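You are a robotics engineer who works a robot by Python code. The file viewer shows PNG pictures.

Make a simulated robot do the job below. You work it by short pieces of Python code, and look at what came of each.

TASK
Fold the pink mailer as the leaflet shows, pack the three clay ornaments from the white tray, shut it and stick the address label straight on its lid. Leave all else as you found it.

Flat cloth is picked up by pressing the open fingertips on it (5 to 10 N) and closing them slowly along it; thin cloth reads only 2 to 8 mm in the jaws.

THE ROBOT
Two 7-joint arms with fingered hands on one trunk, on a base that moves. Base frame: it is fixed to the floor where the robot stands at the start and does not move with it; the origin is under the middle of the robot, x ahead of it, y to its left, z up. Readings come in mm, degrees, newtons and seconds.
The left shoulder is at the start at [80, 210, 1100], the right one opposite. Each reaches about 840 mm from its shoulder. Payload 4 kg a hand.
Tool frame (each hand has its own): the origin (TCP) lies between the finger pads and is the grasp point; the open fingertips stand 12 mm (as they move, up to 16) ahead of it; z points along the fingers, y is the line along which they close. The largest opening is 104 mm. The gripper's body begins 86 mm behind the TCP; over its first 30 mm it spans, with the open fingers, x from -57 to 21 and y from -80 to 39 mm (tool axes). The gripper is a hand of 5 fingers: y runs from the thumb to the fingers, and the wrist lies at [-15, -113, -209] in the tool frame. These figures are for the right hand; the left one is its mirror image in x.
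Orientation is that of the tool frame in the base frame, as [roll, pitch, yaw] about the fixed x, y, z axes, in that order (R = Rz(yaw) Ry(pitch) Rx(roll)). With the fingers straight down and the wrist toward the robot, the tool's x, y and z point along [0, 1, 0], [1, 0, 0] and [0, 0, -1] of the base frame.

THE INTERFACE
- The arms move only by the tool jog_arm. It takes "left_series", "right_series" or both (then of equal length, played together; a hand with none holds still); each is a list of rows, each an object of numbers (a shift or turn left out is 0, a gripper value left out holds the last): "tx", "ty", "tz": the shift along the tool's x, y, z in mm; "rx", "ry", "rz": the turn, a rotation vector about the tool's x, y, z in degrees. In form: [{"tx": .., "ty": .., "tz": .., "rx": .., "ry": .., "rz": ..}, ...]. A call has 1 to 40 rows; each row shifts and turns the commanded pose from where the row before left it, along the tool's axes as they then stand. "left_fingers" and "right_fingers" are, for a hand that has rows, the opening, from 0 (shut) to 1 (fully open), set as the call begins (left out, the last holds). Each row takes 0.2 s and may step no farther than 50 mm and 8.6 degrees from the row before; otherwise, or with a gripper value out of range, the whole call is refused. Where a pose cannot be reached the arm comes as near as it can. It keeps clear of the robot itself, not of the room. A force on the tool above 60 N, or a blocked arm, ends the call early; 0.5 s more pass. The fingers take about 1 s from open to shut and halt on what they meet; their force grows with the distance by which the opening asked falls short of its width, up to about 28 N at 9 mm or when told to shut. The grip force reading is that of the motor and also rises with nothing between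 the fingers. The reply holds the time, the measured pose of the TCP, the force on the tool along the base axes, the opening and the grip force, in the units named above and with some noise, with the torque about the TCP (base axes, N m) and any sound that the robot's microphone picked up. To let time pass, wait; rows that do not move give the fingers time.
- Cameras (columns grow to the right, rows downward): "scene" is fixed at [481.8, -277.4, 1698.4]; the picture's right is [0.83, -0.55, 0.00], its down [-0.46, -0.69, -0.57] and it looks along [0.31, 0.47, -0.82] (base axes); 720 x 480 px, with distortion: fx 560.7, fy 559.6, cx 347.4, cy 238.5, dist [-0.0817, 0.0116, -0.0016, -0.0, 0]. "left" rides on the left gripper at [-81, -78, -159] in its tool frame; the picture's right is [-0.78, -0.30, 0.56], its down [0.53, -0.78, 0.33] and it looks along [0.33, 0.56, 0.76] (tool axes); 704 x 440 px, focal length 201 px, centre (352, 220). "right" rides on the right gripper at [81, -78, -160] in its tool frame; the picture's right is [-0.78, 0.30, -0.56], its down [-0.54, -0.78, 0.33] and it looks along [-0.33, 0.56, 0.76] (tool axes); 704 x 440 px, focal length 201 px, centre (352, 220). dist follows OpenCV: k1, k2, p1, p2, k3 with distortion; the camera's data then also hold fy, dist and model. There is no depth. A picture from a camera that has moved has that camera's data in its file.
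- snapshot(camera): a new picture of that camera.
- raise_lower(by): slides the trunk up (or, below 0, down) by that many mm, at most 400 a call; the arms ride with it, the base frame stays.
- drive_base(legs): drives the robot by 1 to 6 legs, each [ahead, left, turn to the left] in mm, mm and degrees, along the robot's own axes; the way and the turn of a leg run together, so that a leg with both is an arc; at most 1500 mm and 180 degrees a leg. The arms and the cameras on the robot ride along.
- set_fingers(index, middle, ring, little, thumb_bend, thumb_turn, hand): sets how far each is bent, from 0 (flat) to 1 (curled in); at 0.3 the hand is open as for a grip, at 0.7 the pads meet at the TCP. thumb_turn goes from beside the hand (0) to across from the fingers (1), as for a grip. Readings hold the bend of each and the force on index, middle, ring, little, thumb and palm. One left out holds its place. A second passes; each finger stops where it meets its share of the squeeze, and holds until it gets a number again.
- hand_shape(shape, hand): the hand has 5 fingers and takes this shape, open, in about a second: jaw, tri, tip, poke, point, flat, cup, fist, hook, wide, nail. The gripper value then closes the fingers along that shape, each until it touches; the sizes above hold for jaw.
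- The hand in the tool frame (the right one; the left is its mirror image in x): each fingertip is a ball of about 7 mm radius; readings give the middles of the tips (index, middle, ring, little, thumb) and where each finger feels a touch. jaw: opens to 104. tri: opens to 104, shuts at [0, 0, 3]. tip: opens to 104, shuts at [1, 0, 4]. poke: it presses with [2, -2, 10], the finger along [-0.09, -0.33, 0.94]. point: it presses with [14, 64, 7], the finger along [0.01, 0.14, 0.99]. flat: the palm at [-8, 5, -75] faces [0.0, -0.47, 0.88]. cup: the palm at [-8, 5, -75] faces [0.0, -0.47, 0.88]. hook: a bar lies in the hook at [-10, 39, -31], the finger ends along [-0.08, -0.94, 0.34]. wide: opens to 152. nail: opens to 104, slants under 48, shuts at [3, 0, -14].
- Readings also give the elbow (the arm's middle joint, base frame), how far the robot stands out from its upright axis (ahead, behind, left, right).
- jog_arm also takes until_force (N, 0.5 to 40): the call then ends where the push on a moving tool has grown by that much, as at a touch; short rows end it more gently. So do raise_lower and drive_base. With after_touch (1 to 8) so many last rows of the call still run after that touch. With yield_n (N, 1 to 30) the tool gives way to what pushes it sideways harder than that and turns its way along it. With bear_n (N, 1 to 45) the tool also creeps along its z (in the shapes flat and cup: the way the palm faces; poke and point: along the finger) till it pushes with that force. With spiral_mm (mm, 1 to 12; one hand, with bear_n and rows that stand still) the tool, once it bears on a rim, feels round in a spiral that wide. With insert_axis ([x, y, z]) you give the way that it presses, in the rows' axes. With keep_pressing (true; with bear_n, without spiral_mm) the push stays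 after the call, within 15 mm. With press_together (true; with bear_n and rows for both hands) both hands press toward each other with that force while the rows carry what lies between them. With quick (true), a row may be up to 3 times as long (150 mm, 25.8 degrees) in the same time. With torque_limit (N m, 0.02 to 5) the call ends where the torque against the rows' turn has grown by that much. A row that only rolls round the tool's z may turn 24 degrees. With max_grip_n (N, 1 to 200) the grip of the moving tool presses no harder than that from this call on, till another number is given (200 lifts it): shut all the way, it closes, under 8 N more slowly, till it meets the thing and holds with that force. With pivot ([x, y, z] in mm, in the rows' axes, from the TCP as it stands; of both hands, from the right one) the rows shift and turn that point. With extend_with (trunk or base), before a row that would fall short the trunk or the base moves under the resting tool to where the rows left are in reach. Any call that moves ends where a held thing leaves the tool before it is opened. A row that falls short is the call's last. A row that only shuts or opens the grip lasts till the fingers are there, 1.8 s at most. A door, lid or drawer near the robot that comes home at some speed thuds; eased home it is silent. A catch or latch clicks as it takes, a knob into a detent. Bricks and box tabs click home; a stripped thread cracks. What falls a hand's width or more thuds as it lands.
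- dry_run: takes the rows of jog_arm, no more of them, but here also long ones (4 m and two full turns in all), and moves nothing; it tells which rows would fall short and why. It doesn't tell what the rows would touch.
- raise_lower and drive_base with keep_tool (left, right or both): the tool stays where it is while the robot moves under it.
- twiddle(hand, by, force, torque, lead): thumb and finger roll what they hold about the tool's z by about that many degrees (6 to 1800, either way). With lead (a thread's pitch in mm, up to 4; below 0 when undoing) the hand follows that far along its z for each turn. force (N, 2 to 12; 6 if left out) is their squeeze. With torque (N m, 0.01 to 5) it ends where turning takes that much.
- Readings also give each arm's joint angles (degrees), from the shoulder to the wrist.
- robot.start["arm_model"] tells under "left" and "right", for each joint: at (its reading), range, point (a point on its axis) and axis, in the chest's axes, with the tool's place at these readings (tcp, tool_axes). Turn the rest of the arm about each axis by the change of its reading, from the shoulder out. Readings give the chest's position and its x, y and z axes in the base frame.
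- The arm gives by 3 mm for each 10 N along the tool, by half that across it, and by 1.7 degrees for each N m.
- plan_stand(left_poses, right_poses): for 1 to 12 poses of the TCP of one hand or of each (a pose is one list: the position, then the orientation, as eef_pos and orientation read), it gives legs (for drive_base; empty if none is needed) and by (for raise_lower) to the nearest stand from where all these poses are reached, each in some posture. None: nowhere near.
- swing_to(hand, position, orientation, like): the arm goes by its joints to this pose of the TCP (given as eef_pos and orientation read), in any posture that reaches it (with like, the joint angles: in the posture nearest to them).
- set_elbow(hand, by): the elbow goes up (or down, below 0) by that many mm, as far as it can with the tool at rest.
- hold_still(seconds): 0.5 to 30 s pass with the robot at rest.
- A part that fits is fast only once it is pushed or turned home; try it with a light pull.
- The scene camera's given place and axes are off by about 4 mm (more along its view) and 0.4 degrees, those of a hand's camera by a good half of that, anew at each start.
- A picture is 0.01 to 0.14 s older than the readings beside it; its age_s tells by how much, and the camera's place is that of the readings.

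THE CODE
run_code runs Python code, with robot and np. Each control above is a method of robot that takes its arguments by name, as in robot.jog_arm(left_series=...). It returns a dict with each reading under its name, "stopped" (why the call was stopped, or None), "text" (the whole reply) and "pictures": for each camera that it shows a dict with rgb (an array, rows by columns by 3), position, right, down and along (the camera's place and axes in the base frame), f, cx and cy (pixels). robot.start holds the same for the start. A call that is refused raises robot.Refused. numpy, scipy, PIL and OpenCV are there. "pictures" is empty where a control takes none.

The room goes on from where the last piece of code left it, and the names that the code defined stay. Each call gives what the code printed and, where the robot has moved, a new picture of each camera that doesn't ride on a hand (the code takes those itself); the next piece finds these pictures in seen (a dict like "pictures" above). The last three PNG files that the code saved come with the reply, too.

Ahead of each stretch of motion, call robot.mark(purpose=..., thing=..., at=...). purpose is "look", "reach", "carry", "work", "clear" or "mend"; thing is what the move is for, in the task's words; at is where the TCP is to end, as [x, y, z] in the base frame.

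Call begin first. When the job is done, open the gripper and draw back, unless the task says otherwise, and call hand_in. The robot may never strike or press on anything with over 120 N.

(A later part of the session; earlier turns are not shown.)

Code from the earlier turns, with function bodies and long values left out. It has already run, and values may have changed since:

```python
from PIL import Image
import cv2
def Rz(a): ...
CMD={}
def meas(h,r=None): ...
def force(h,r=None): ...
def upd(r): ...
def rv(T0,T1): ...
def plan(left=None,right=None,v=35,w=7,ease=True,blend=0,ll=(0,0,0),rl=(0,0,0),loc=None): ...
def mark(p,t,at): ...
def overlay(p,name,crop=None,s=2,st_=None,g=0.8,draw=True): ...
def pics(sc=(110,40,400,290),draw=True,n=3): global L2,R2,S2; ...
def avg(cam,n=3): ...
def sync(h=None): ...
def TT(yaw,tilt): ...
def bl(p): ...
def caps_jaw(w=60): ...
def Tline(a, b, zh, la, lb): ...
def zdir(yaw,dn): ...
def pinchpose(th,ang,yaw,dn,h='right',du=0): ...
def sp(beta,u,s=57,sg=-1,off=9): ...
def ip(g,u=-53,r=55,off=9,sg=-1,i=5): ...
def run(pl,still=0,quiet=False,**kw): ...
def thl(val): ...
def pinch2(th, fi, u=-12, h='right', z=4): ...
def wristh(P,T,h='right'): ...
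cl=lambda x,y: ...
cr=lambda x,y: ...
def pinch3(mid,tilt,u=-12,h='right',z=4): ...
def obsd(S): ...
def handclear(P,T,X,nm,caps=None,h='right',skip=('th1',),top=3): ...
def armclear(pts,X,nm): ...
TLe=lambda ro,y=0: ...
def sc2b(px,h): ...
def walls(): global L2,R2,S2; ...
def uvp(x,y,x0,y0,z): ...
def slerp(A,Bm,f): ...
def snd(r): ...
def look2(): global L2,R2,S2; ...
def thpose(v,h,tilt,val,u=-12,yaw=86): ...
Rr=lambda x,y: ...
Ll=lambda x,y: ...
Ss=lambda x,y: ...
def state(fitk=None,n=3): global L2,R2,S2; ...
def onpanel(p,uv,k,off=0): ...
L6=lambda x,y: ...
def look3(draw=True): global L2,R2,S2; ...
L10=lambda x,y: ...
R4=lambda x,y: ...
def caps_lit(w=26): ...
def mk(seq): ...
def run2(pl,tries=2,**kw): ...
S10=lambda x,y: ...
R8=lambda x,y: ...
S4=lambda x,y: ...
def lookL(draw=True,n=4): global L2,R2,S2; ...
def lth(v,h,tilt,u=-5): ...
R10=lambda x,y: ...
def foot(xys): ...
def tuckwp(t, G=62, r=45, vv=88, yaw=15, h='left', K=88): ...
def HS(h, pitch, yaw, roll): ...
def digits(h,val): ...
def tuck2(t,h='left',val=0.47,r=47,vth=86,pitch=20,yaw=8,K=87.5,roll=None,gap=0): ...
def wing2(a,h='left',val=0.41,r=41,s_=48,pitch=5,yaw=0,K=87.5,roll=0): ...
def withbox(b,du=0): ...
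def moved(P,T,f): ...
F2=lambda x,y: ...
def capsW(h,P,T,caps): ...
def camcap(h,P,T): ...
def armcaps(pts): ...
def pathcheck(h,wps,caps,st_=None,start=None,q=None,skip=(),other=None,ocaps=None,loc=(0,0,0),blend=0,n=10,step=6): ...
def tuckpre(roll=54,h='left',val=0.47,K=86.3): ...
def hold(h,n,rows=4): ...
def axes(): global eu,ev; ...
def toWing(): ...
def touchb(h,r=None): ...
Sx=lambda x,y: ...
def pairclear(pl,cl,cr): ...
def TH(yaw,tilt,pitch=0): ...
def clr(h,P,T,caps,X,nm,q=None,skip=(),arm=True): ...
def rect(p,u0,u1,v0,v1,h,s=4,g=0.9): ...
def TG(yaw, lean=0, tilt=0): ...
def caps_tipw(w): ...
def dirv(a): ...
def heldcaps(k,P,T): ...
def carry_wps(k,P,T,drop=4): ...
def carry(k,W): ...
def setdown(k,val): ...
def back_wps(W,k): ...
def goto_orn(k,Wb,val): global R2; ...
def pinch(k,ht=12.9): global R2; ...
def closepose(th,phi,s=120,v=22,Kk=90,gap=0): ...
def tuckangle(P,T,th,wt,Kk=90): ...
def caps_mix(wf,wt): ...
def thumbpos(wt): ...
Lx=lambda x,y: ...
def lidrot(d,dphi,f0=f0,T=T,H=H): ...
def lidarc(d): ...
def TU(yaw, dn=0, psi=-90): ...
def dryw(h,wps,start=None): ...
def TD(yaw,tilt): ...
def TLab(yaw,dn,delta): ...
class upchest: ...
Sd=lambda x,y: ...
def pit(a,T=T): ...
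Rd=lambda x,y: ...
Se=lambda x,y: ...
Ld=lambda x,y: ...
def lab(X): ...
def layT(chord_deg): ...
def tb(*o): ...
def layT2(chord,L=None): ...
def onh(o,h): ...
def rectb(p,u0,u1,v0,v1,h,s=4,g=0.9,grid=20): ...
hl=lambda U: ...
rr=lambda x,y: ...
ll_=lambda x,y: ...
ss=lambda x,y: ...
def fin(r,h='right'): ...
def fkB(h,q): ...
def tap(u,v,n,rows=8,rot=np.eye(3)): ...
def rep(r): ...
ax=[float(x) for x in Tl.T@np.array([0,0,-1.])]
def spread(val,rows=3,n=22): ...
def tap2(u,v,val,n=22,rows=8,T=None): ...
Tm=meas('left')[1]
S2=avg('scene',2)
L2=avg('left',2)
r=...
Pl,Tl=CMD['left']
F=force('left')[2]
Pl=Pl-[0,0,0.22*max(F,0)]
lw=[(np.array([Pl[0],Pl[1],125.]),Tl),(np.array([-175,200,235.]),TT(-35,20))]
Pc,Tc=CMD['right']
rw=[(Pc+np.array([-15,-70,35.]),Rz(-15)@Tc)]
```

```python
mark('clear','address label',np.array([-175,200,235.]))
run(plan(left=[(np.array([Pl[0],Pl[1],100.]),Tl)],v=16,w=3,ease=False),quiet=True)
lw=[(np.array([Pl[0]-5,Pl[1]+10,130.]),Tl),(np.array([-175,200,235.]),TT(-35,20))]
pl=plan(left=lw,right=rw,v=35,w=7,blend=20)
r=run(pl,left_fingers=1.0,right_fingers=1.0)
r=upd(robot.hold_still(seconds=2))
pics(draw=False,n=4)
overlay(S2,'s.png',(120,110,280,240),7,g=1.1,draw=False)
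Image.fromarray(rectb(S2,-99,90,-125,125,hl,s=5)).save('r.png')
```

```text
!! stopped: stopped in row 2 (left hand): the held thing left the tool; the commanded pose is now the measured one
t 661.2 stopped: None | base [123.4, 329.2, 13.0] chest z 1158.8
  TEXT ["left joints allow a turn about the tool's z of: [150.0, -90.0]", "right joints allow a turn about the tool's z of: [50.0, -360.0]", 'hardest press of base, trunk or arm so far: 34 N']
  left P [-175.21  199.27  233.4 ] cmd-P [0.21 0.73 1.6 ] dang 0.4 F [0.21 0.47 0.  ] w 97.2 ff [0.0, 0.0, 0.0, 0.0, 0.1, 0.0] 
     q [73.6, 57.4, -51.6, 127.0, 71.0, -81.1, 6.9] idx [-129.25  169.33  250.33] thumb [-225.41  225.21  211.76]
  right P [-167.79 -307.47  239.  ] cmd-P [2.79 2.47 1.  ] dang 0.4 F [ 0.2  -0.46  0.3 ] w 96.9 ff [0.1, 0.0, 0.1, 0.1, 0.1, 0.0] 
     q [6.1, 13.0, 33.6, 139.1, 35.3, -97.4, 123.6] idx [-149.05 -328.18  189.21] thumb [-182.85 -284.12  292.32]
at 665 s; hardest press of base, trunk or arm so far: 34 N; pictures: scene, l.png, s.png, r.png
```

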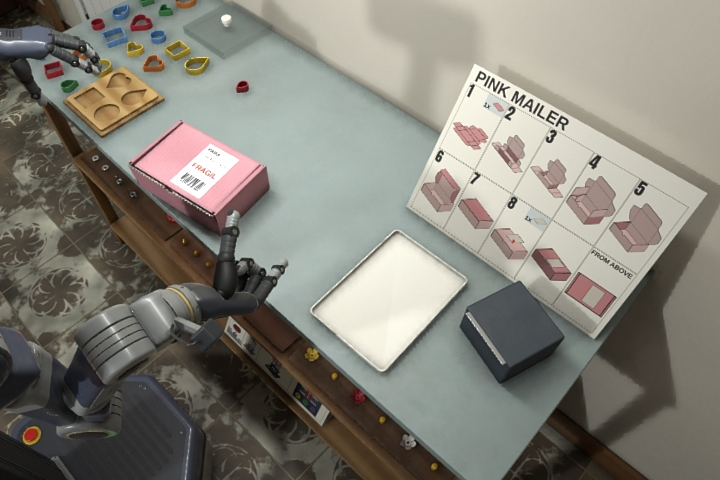

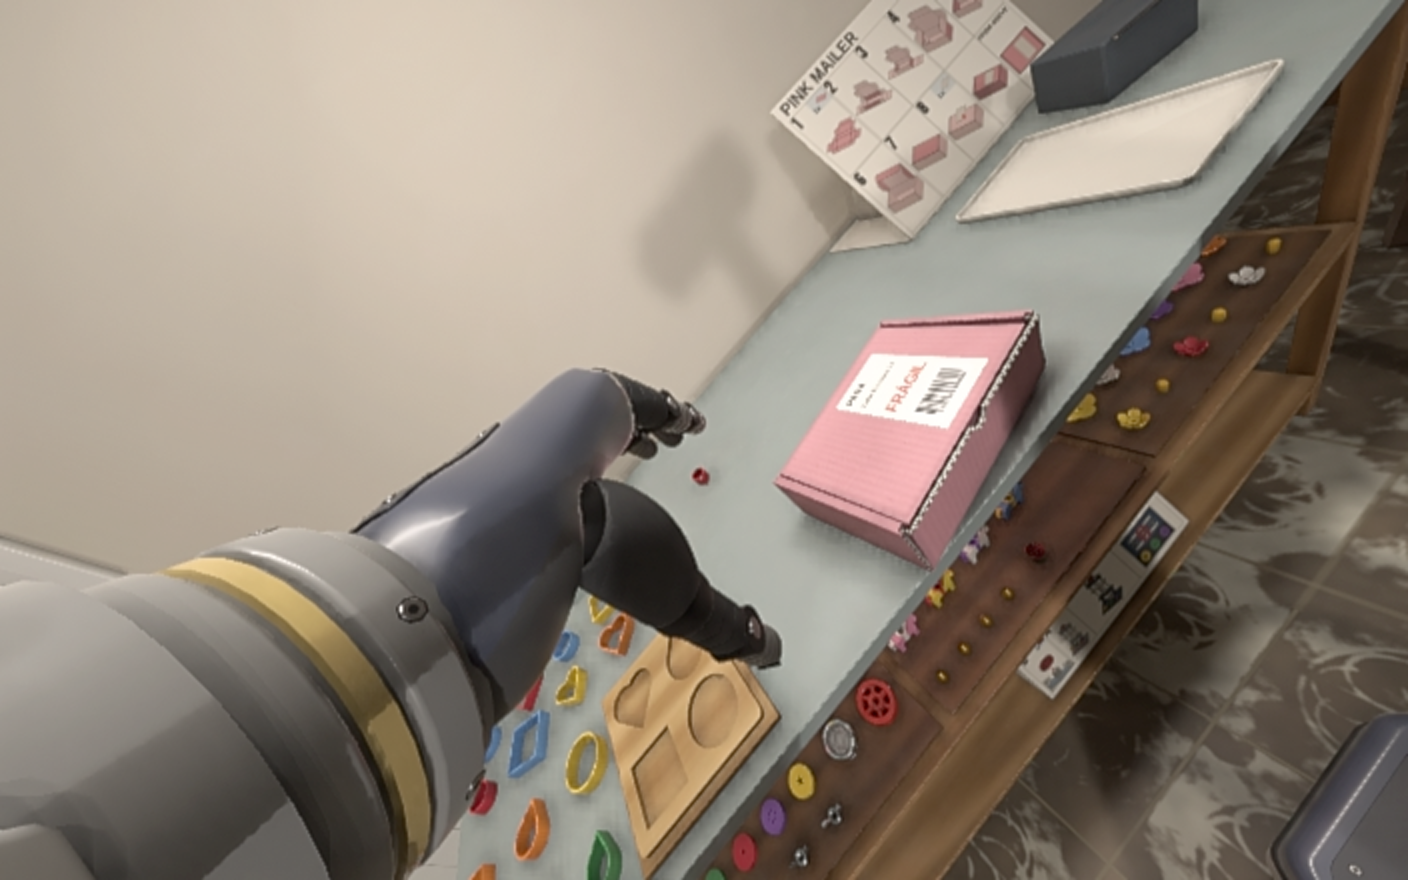

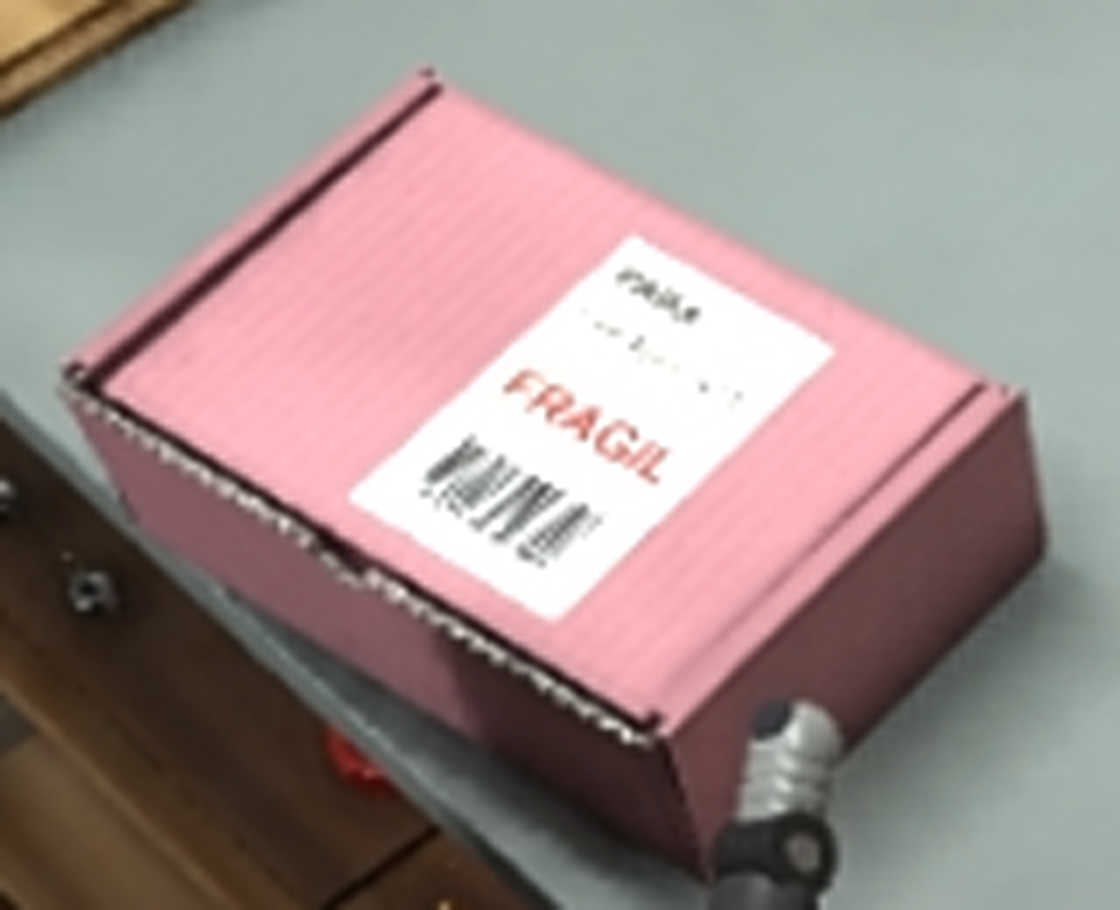

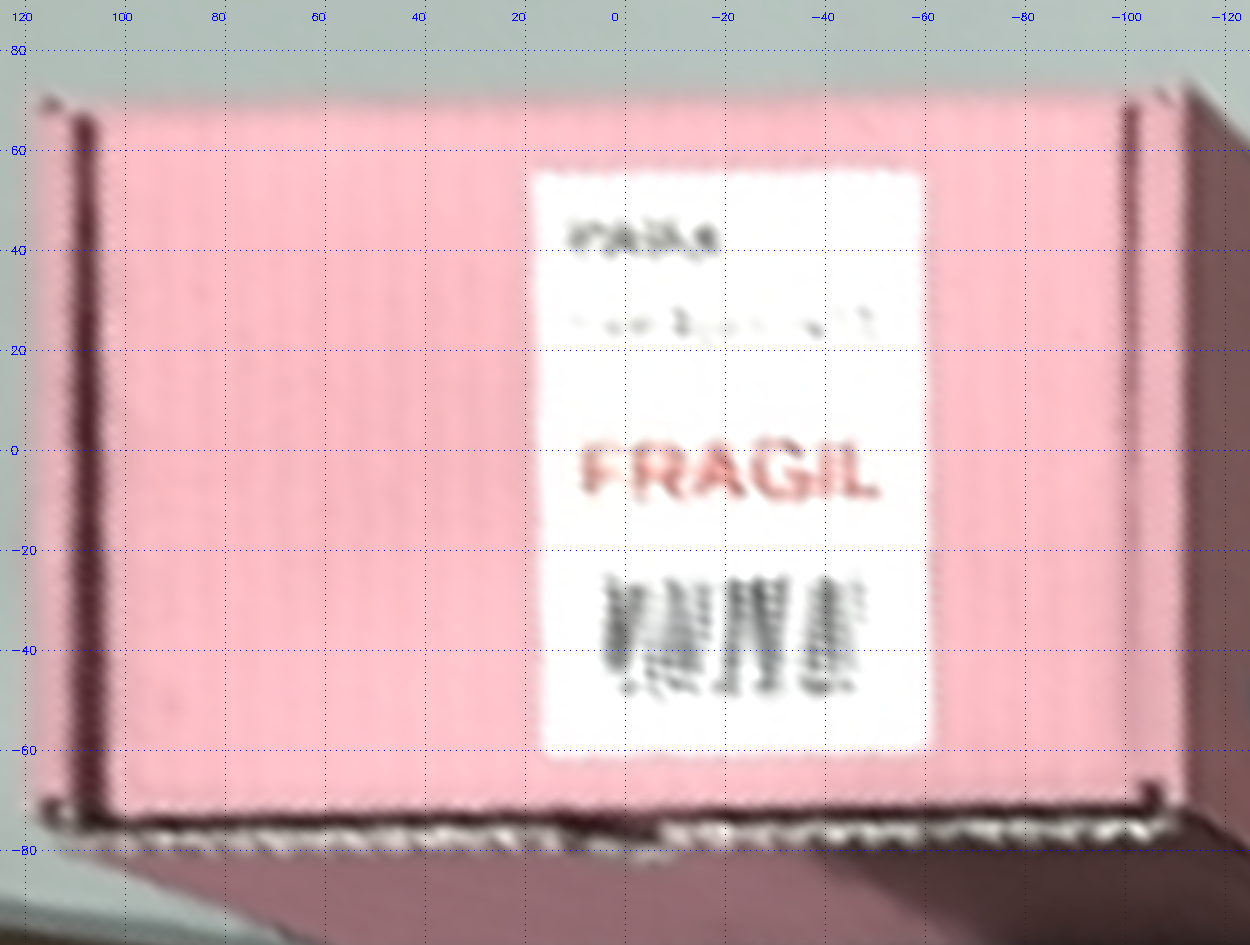

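```python
s0=robot.start['pictures']['scene']['rgb']; s1=S2['rgb']
a=np.vstack([np.asarray(s0).astype(np.uint8),np.asarray(s1).astype(np.uint8)])
Image.fromarray(cv2.resize(a,None,fx=1.6,fy=1.6,interpolation=cv2.INTER_CUBIC)).save('s.png')
overlay(S2,'r.png',(480,215,640,335),8,g=1.1,draw=False)
overlay(L2,'l.png',(375,140,535,300),7,g=0.9,draw=False)
```

```text
at 665 s; hardest press of base, trunk or arm so far: 34 N; pictures: s.png, r.png, l.png
```

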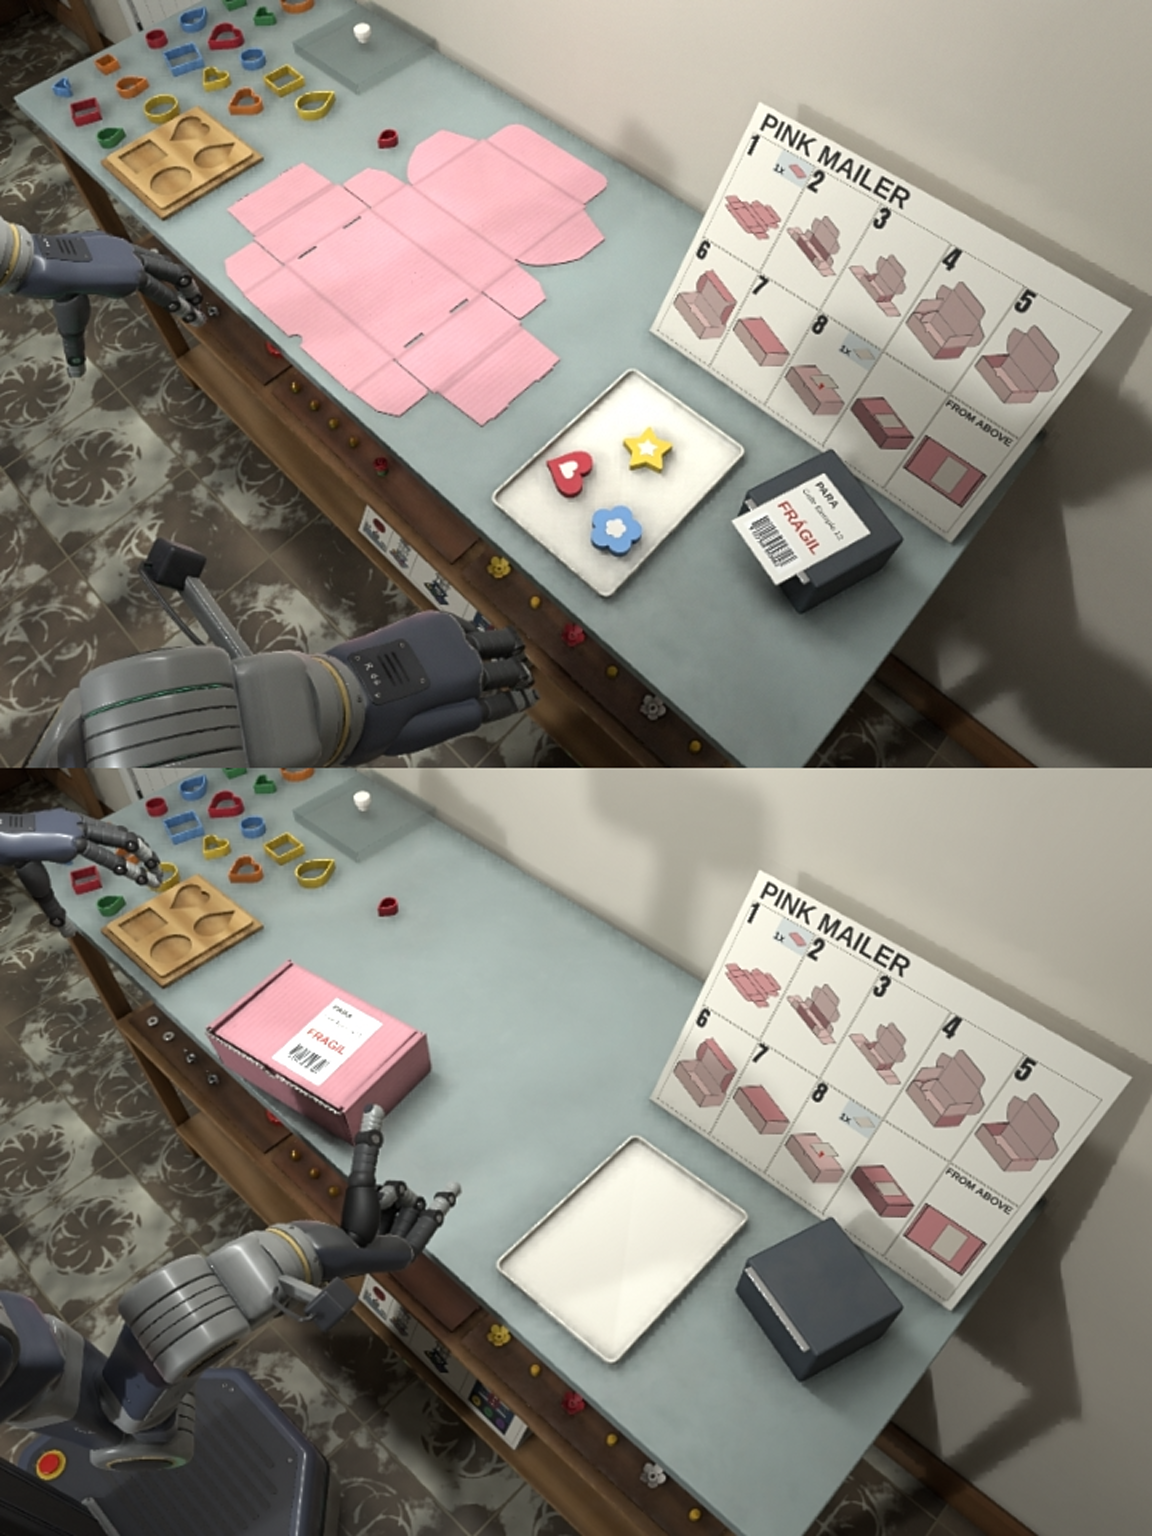

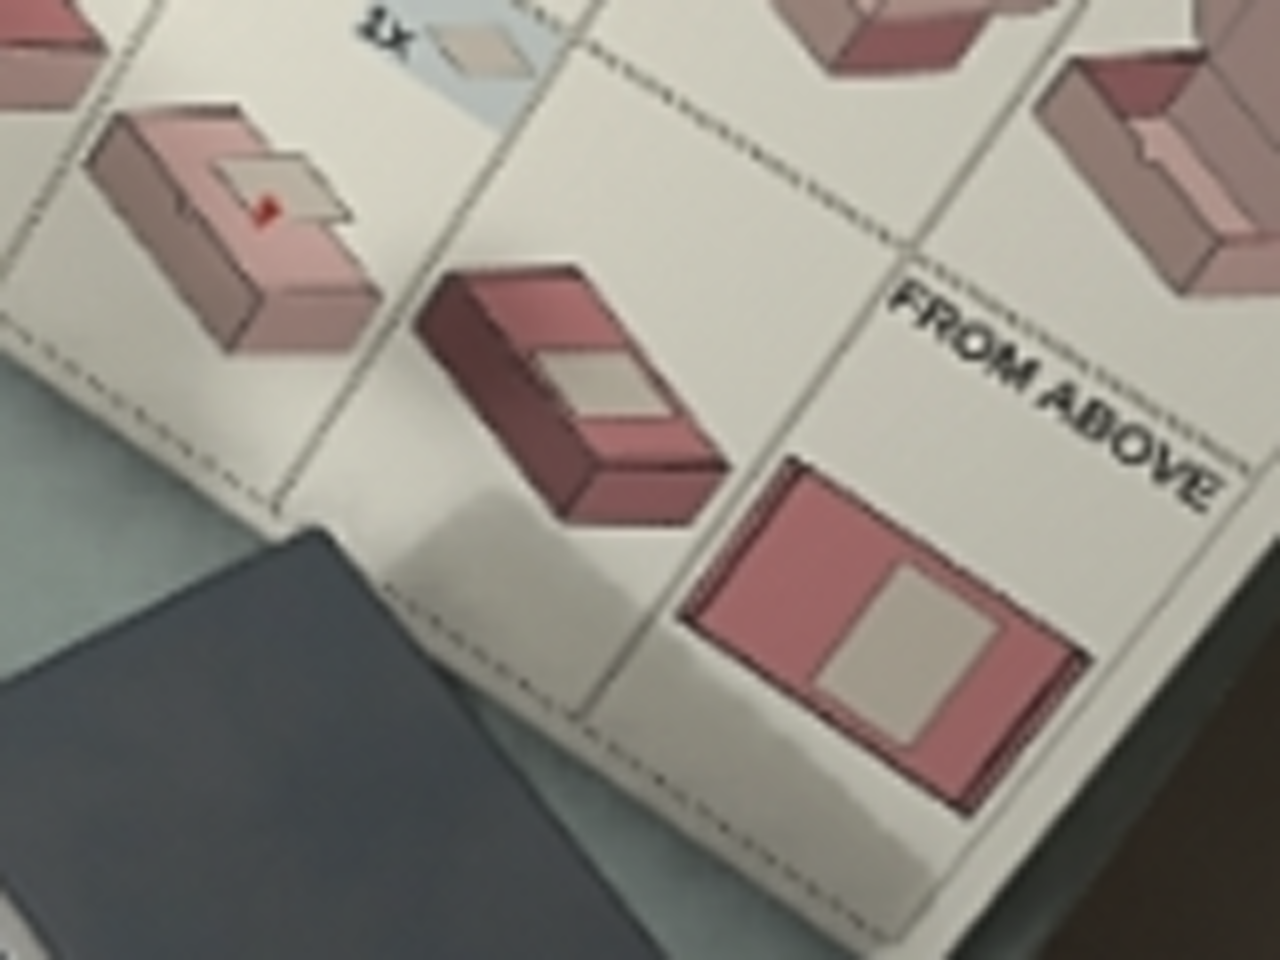

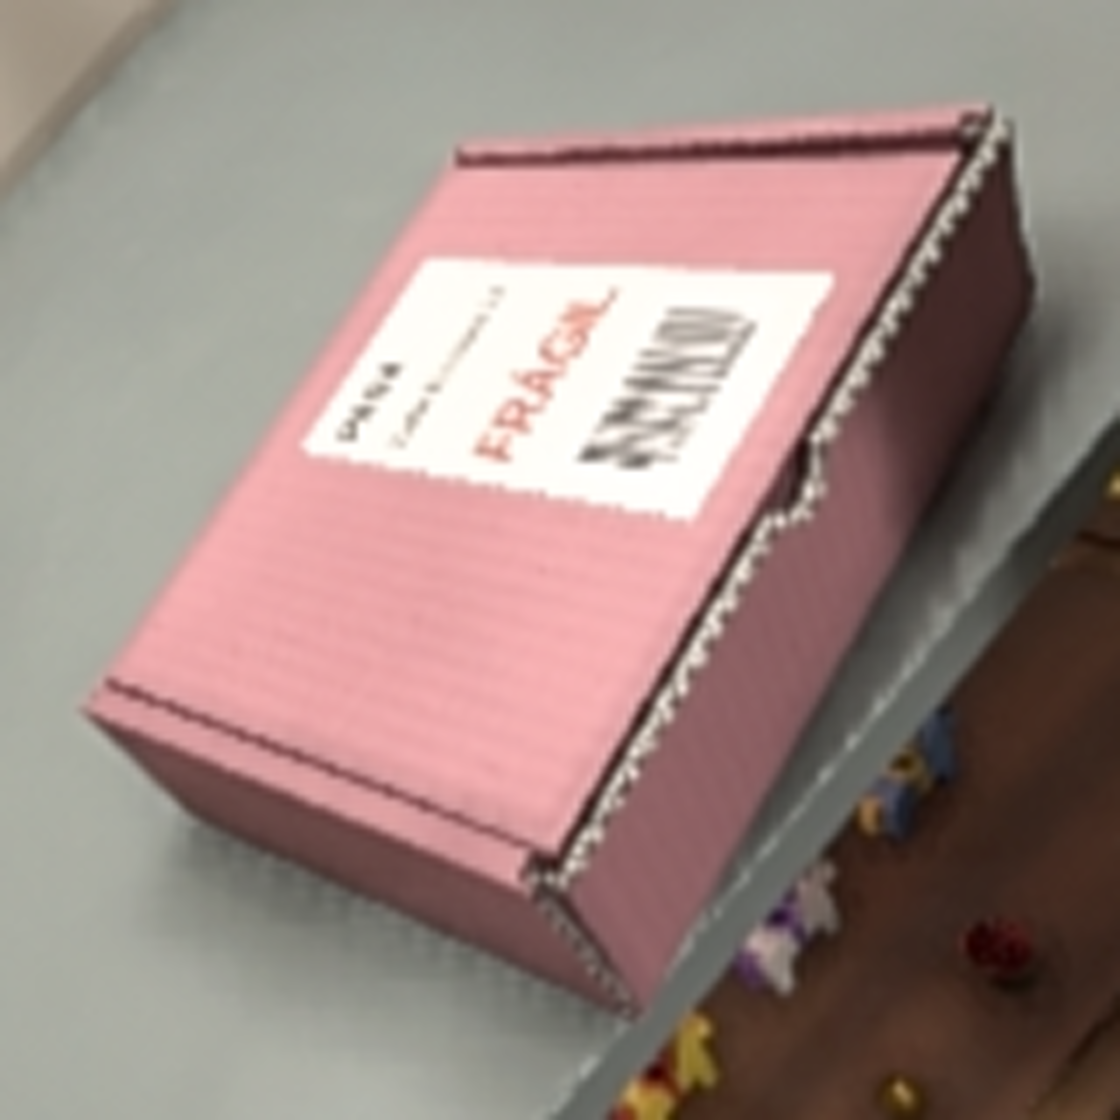

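Request:
hand_in()

```text
Handed in.
```

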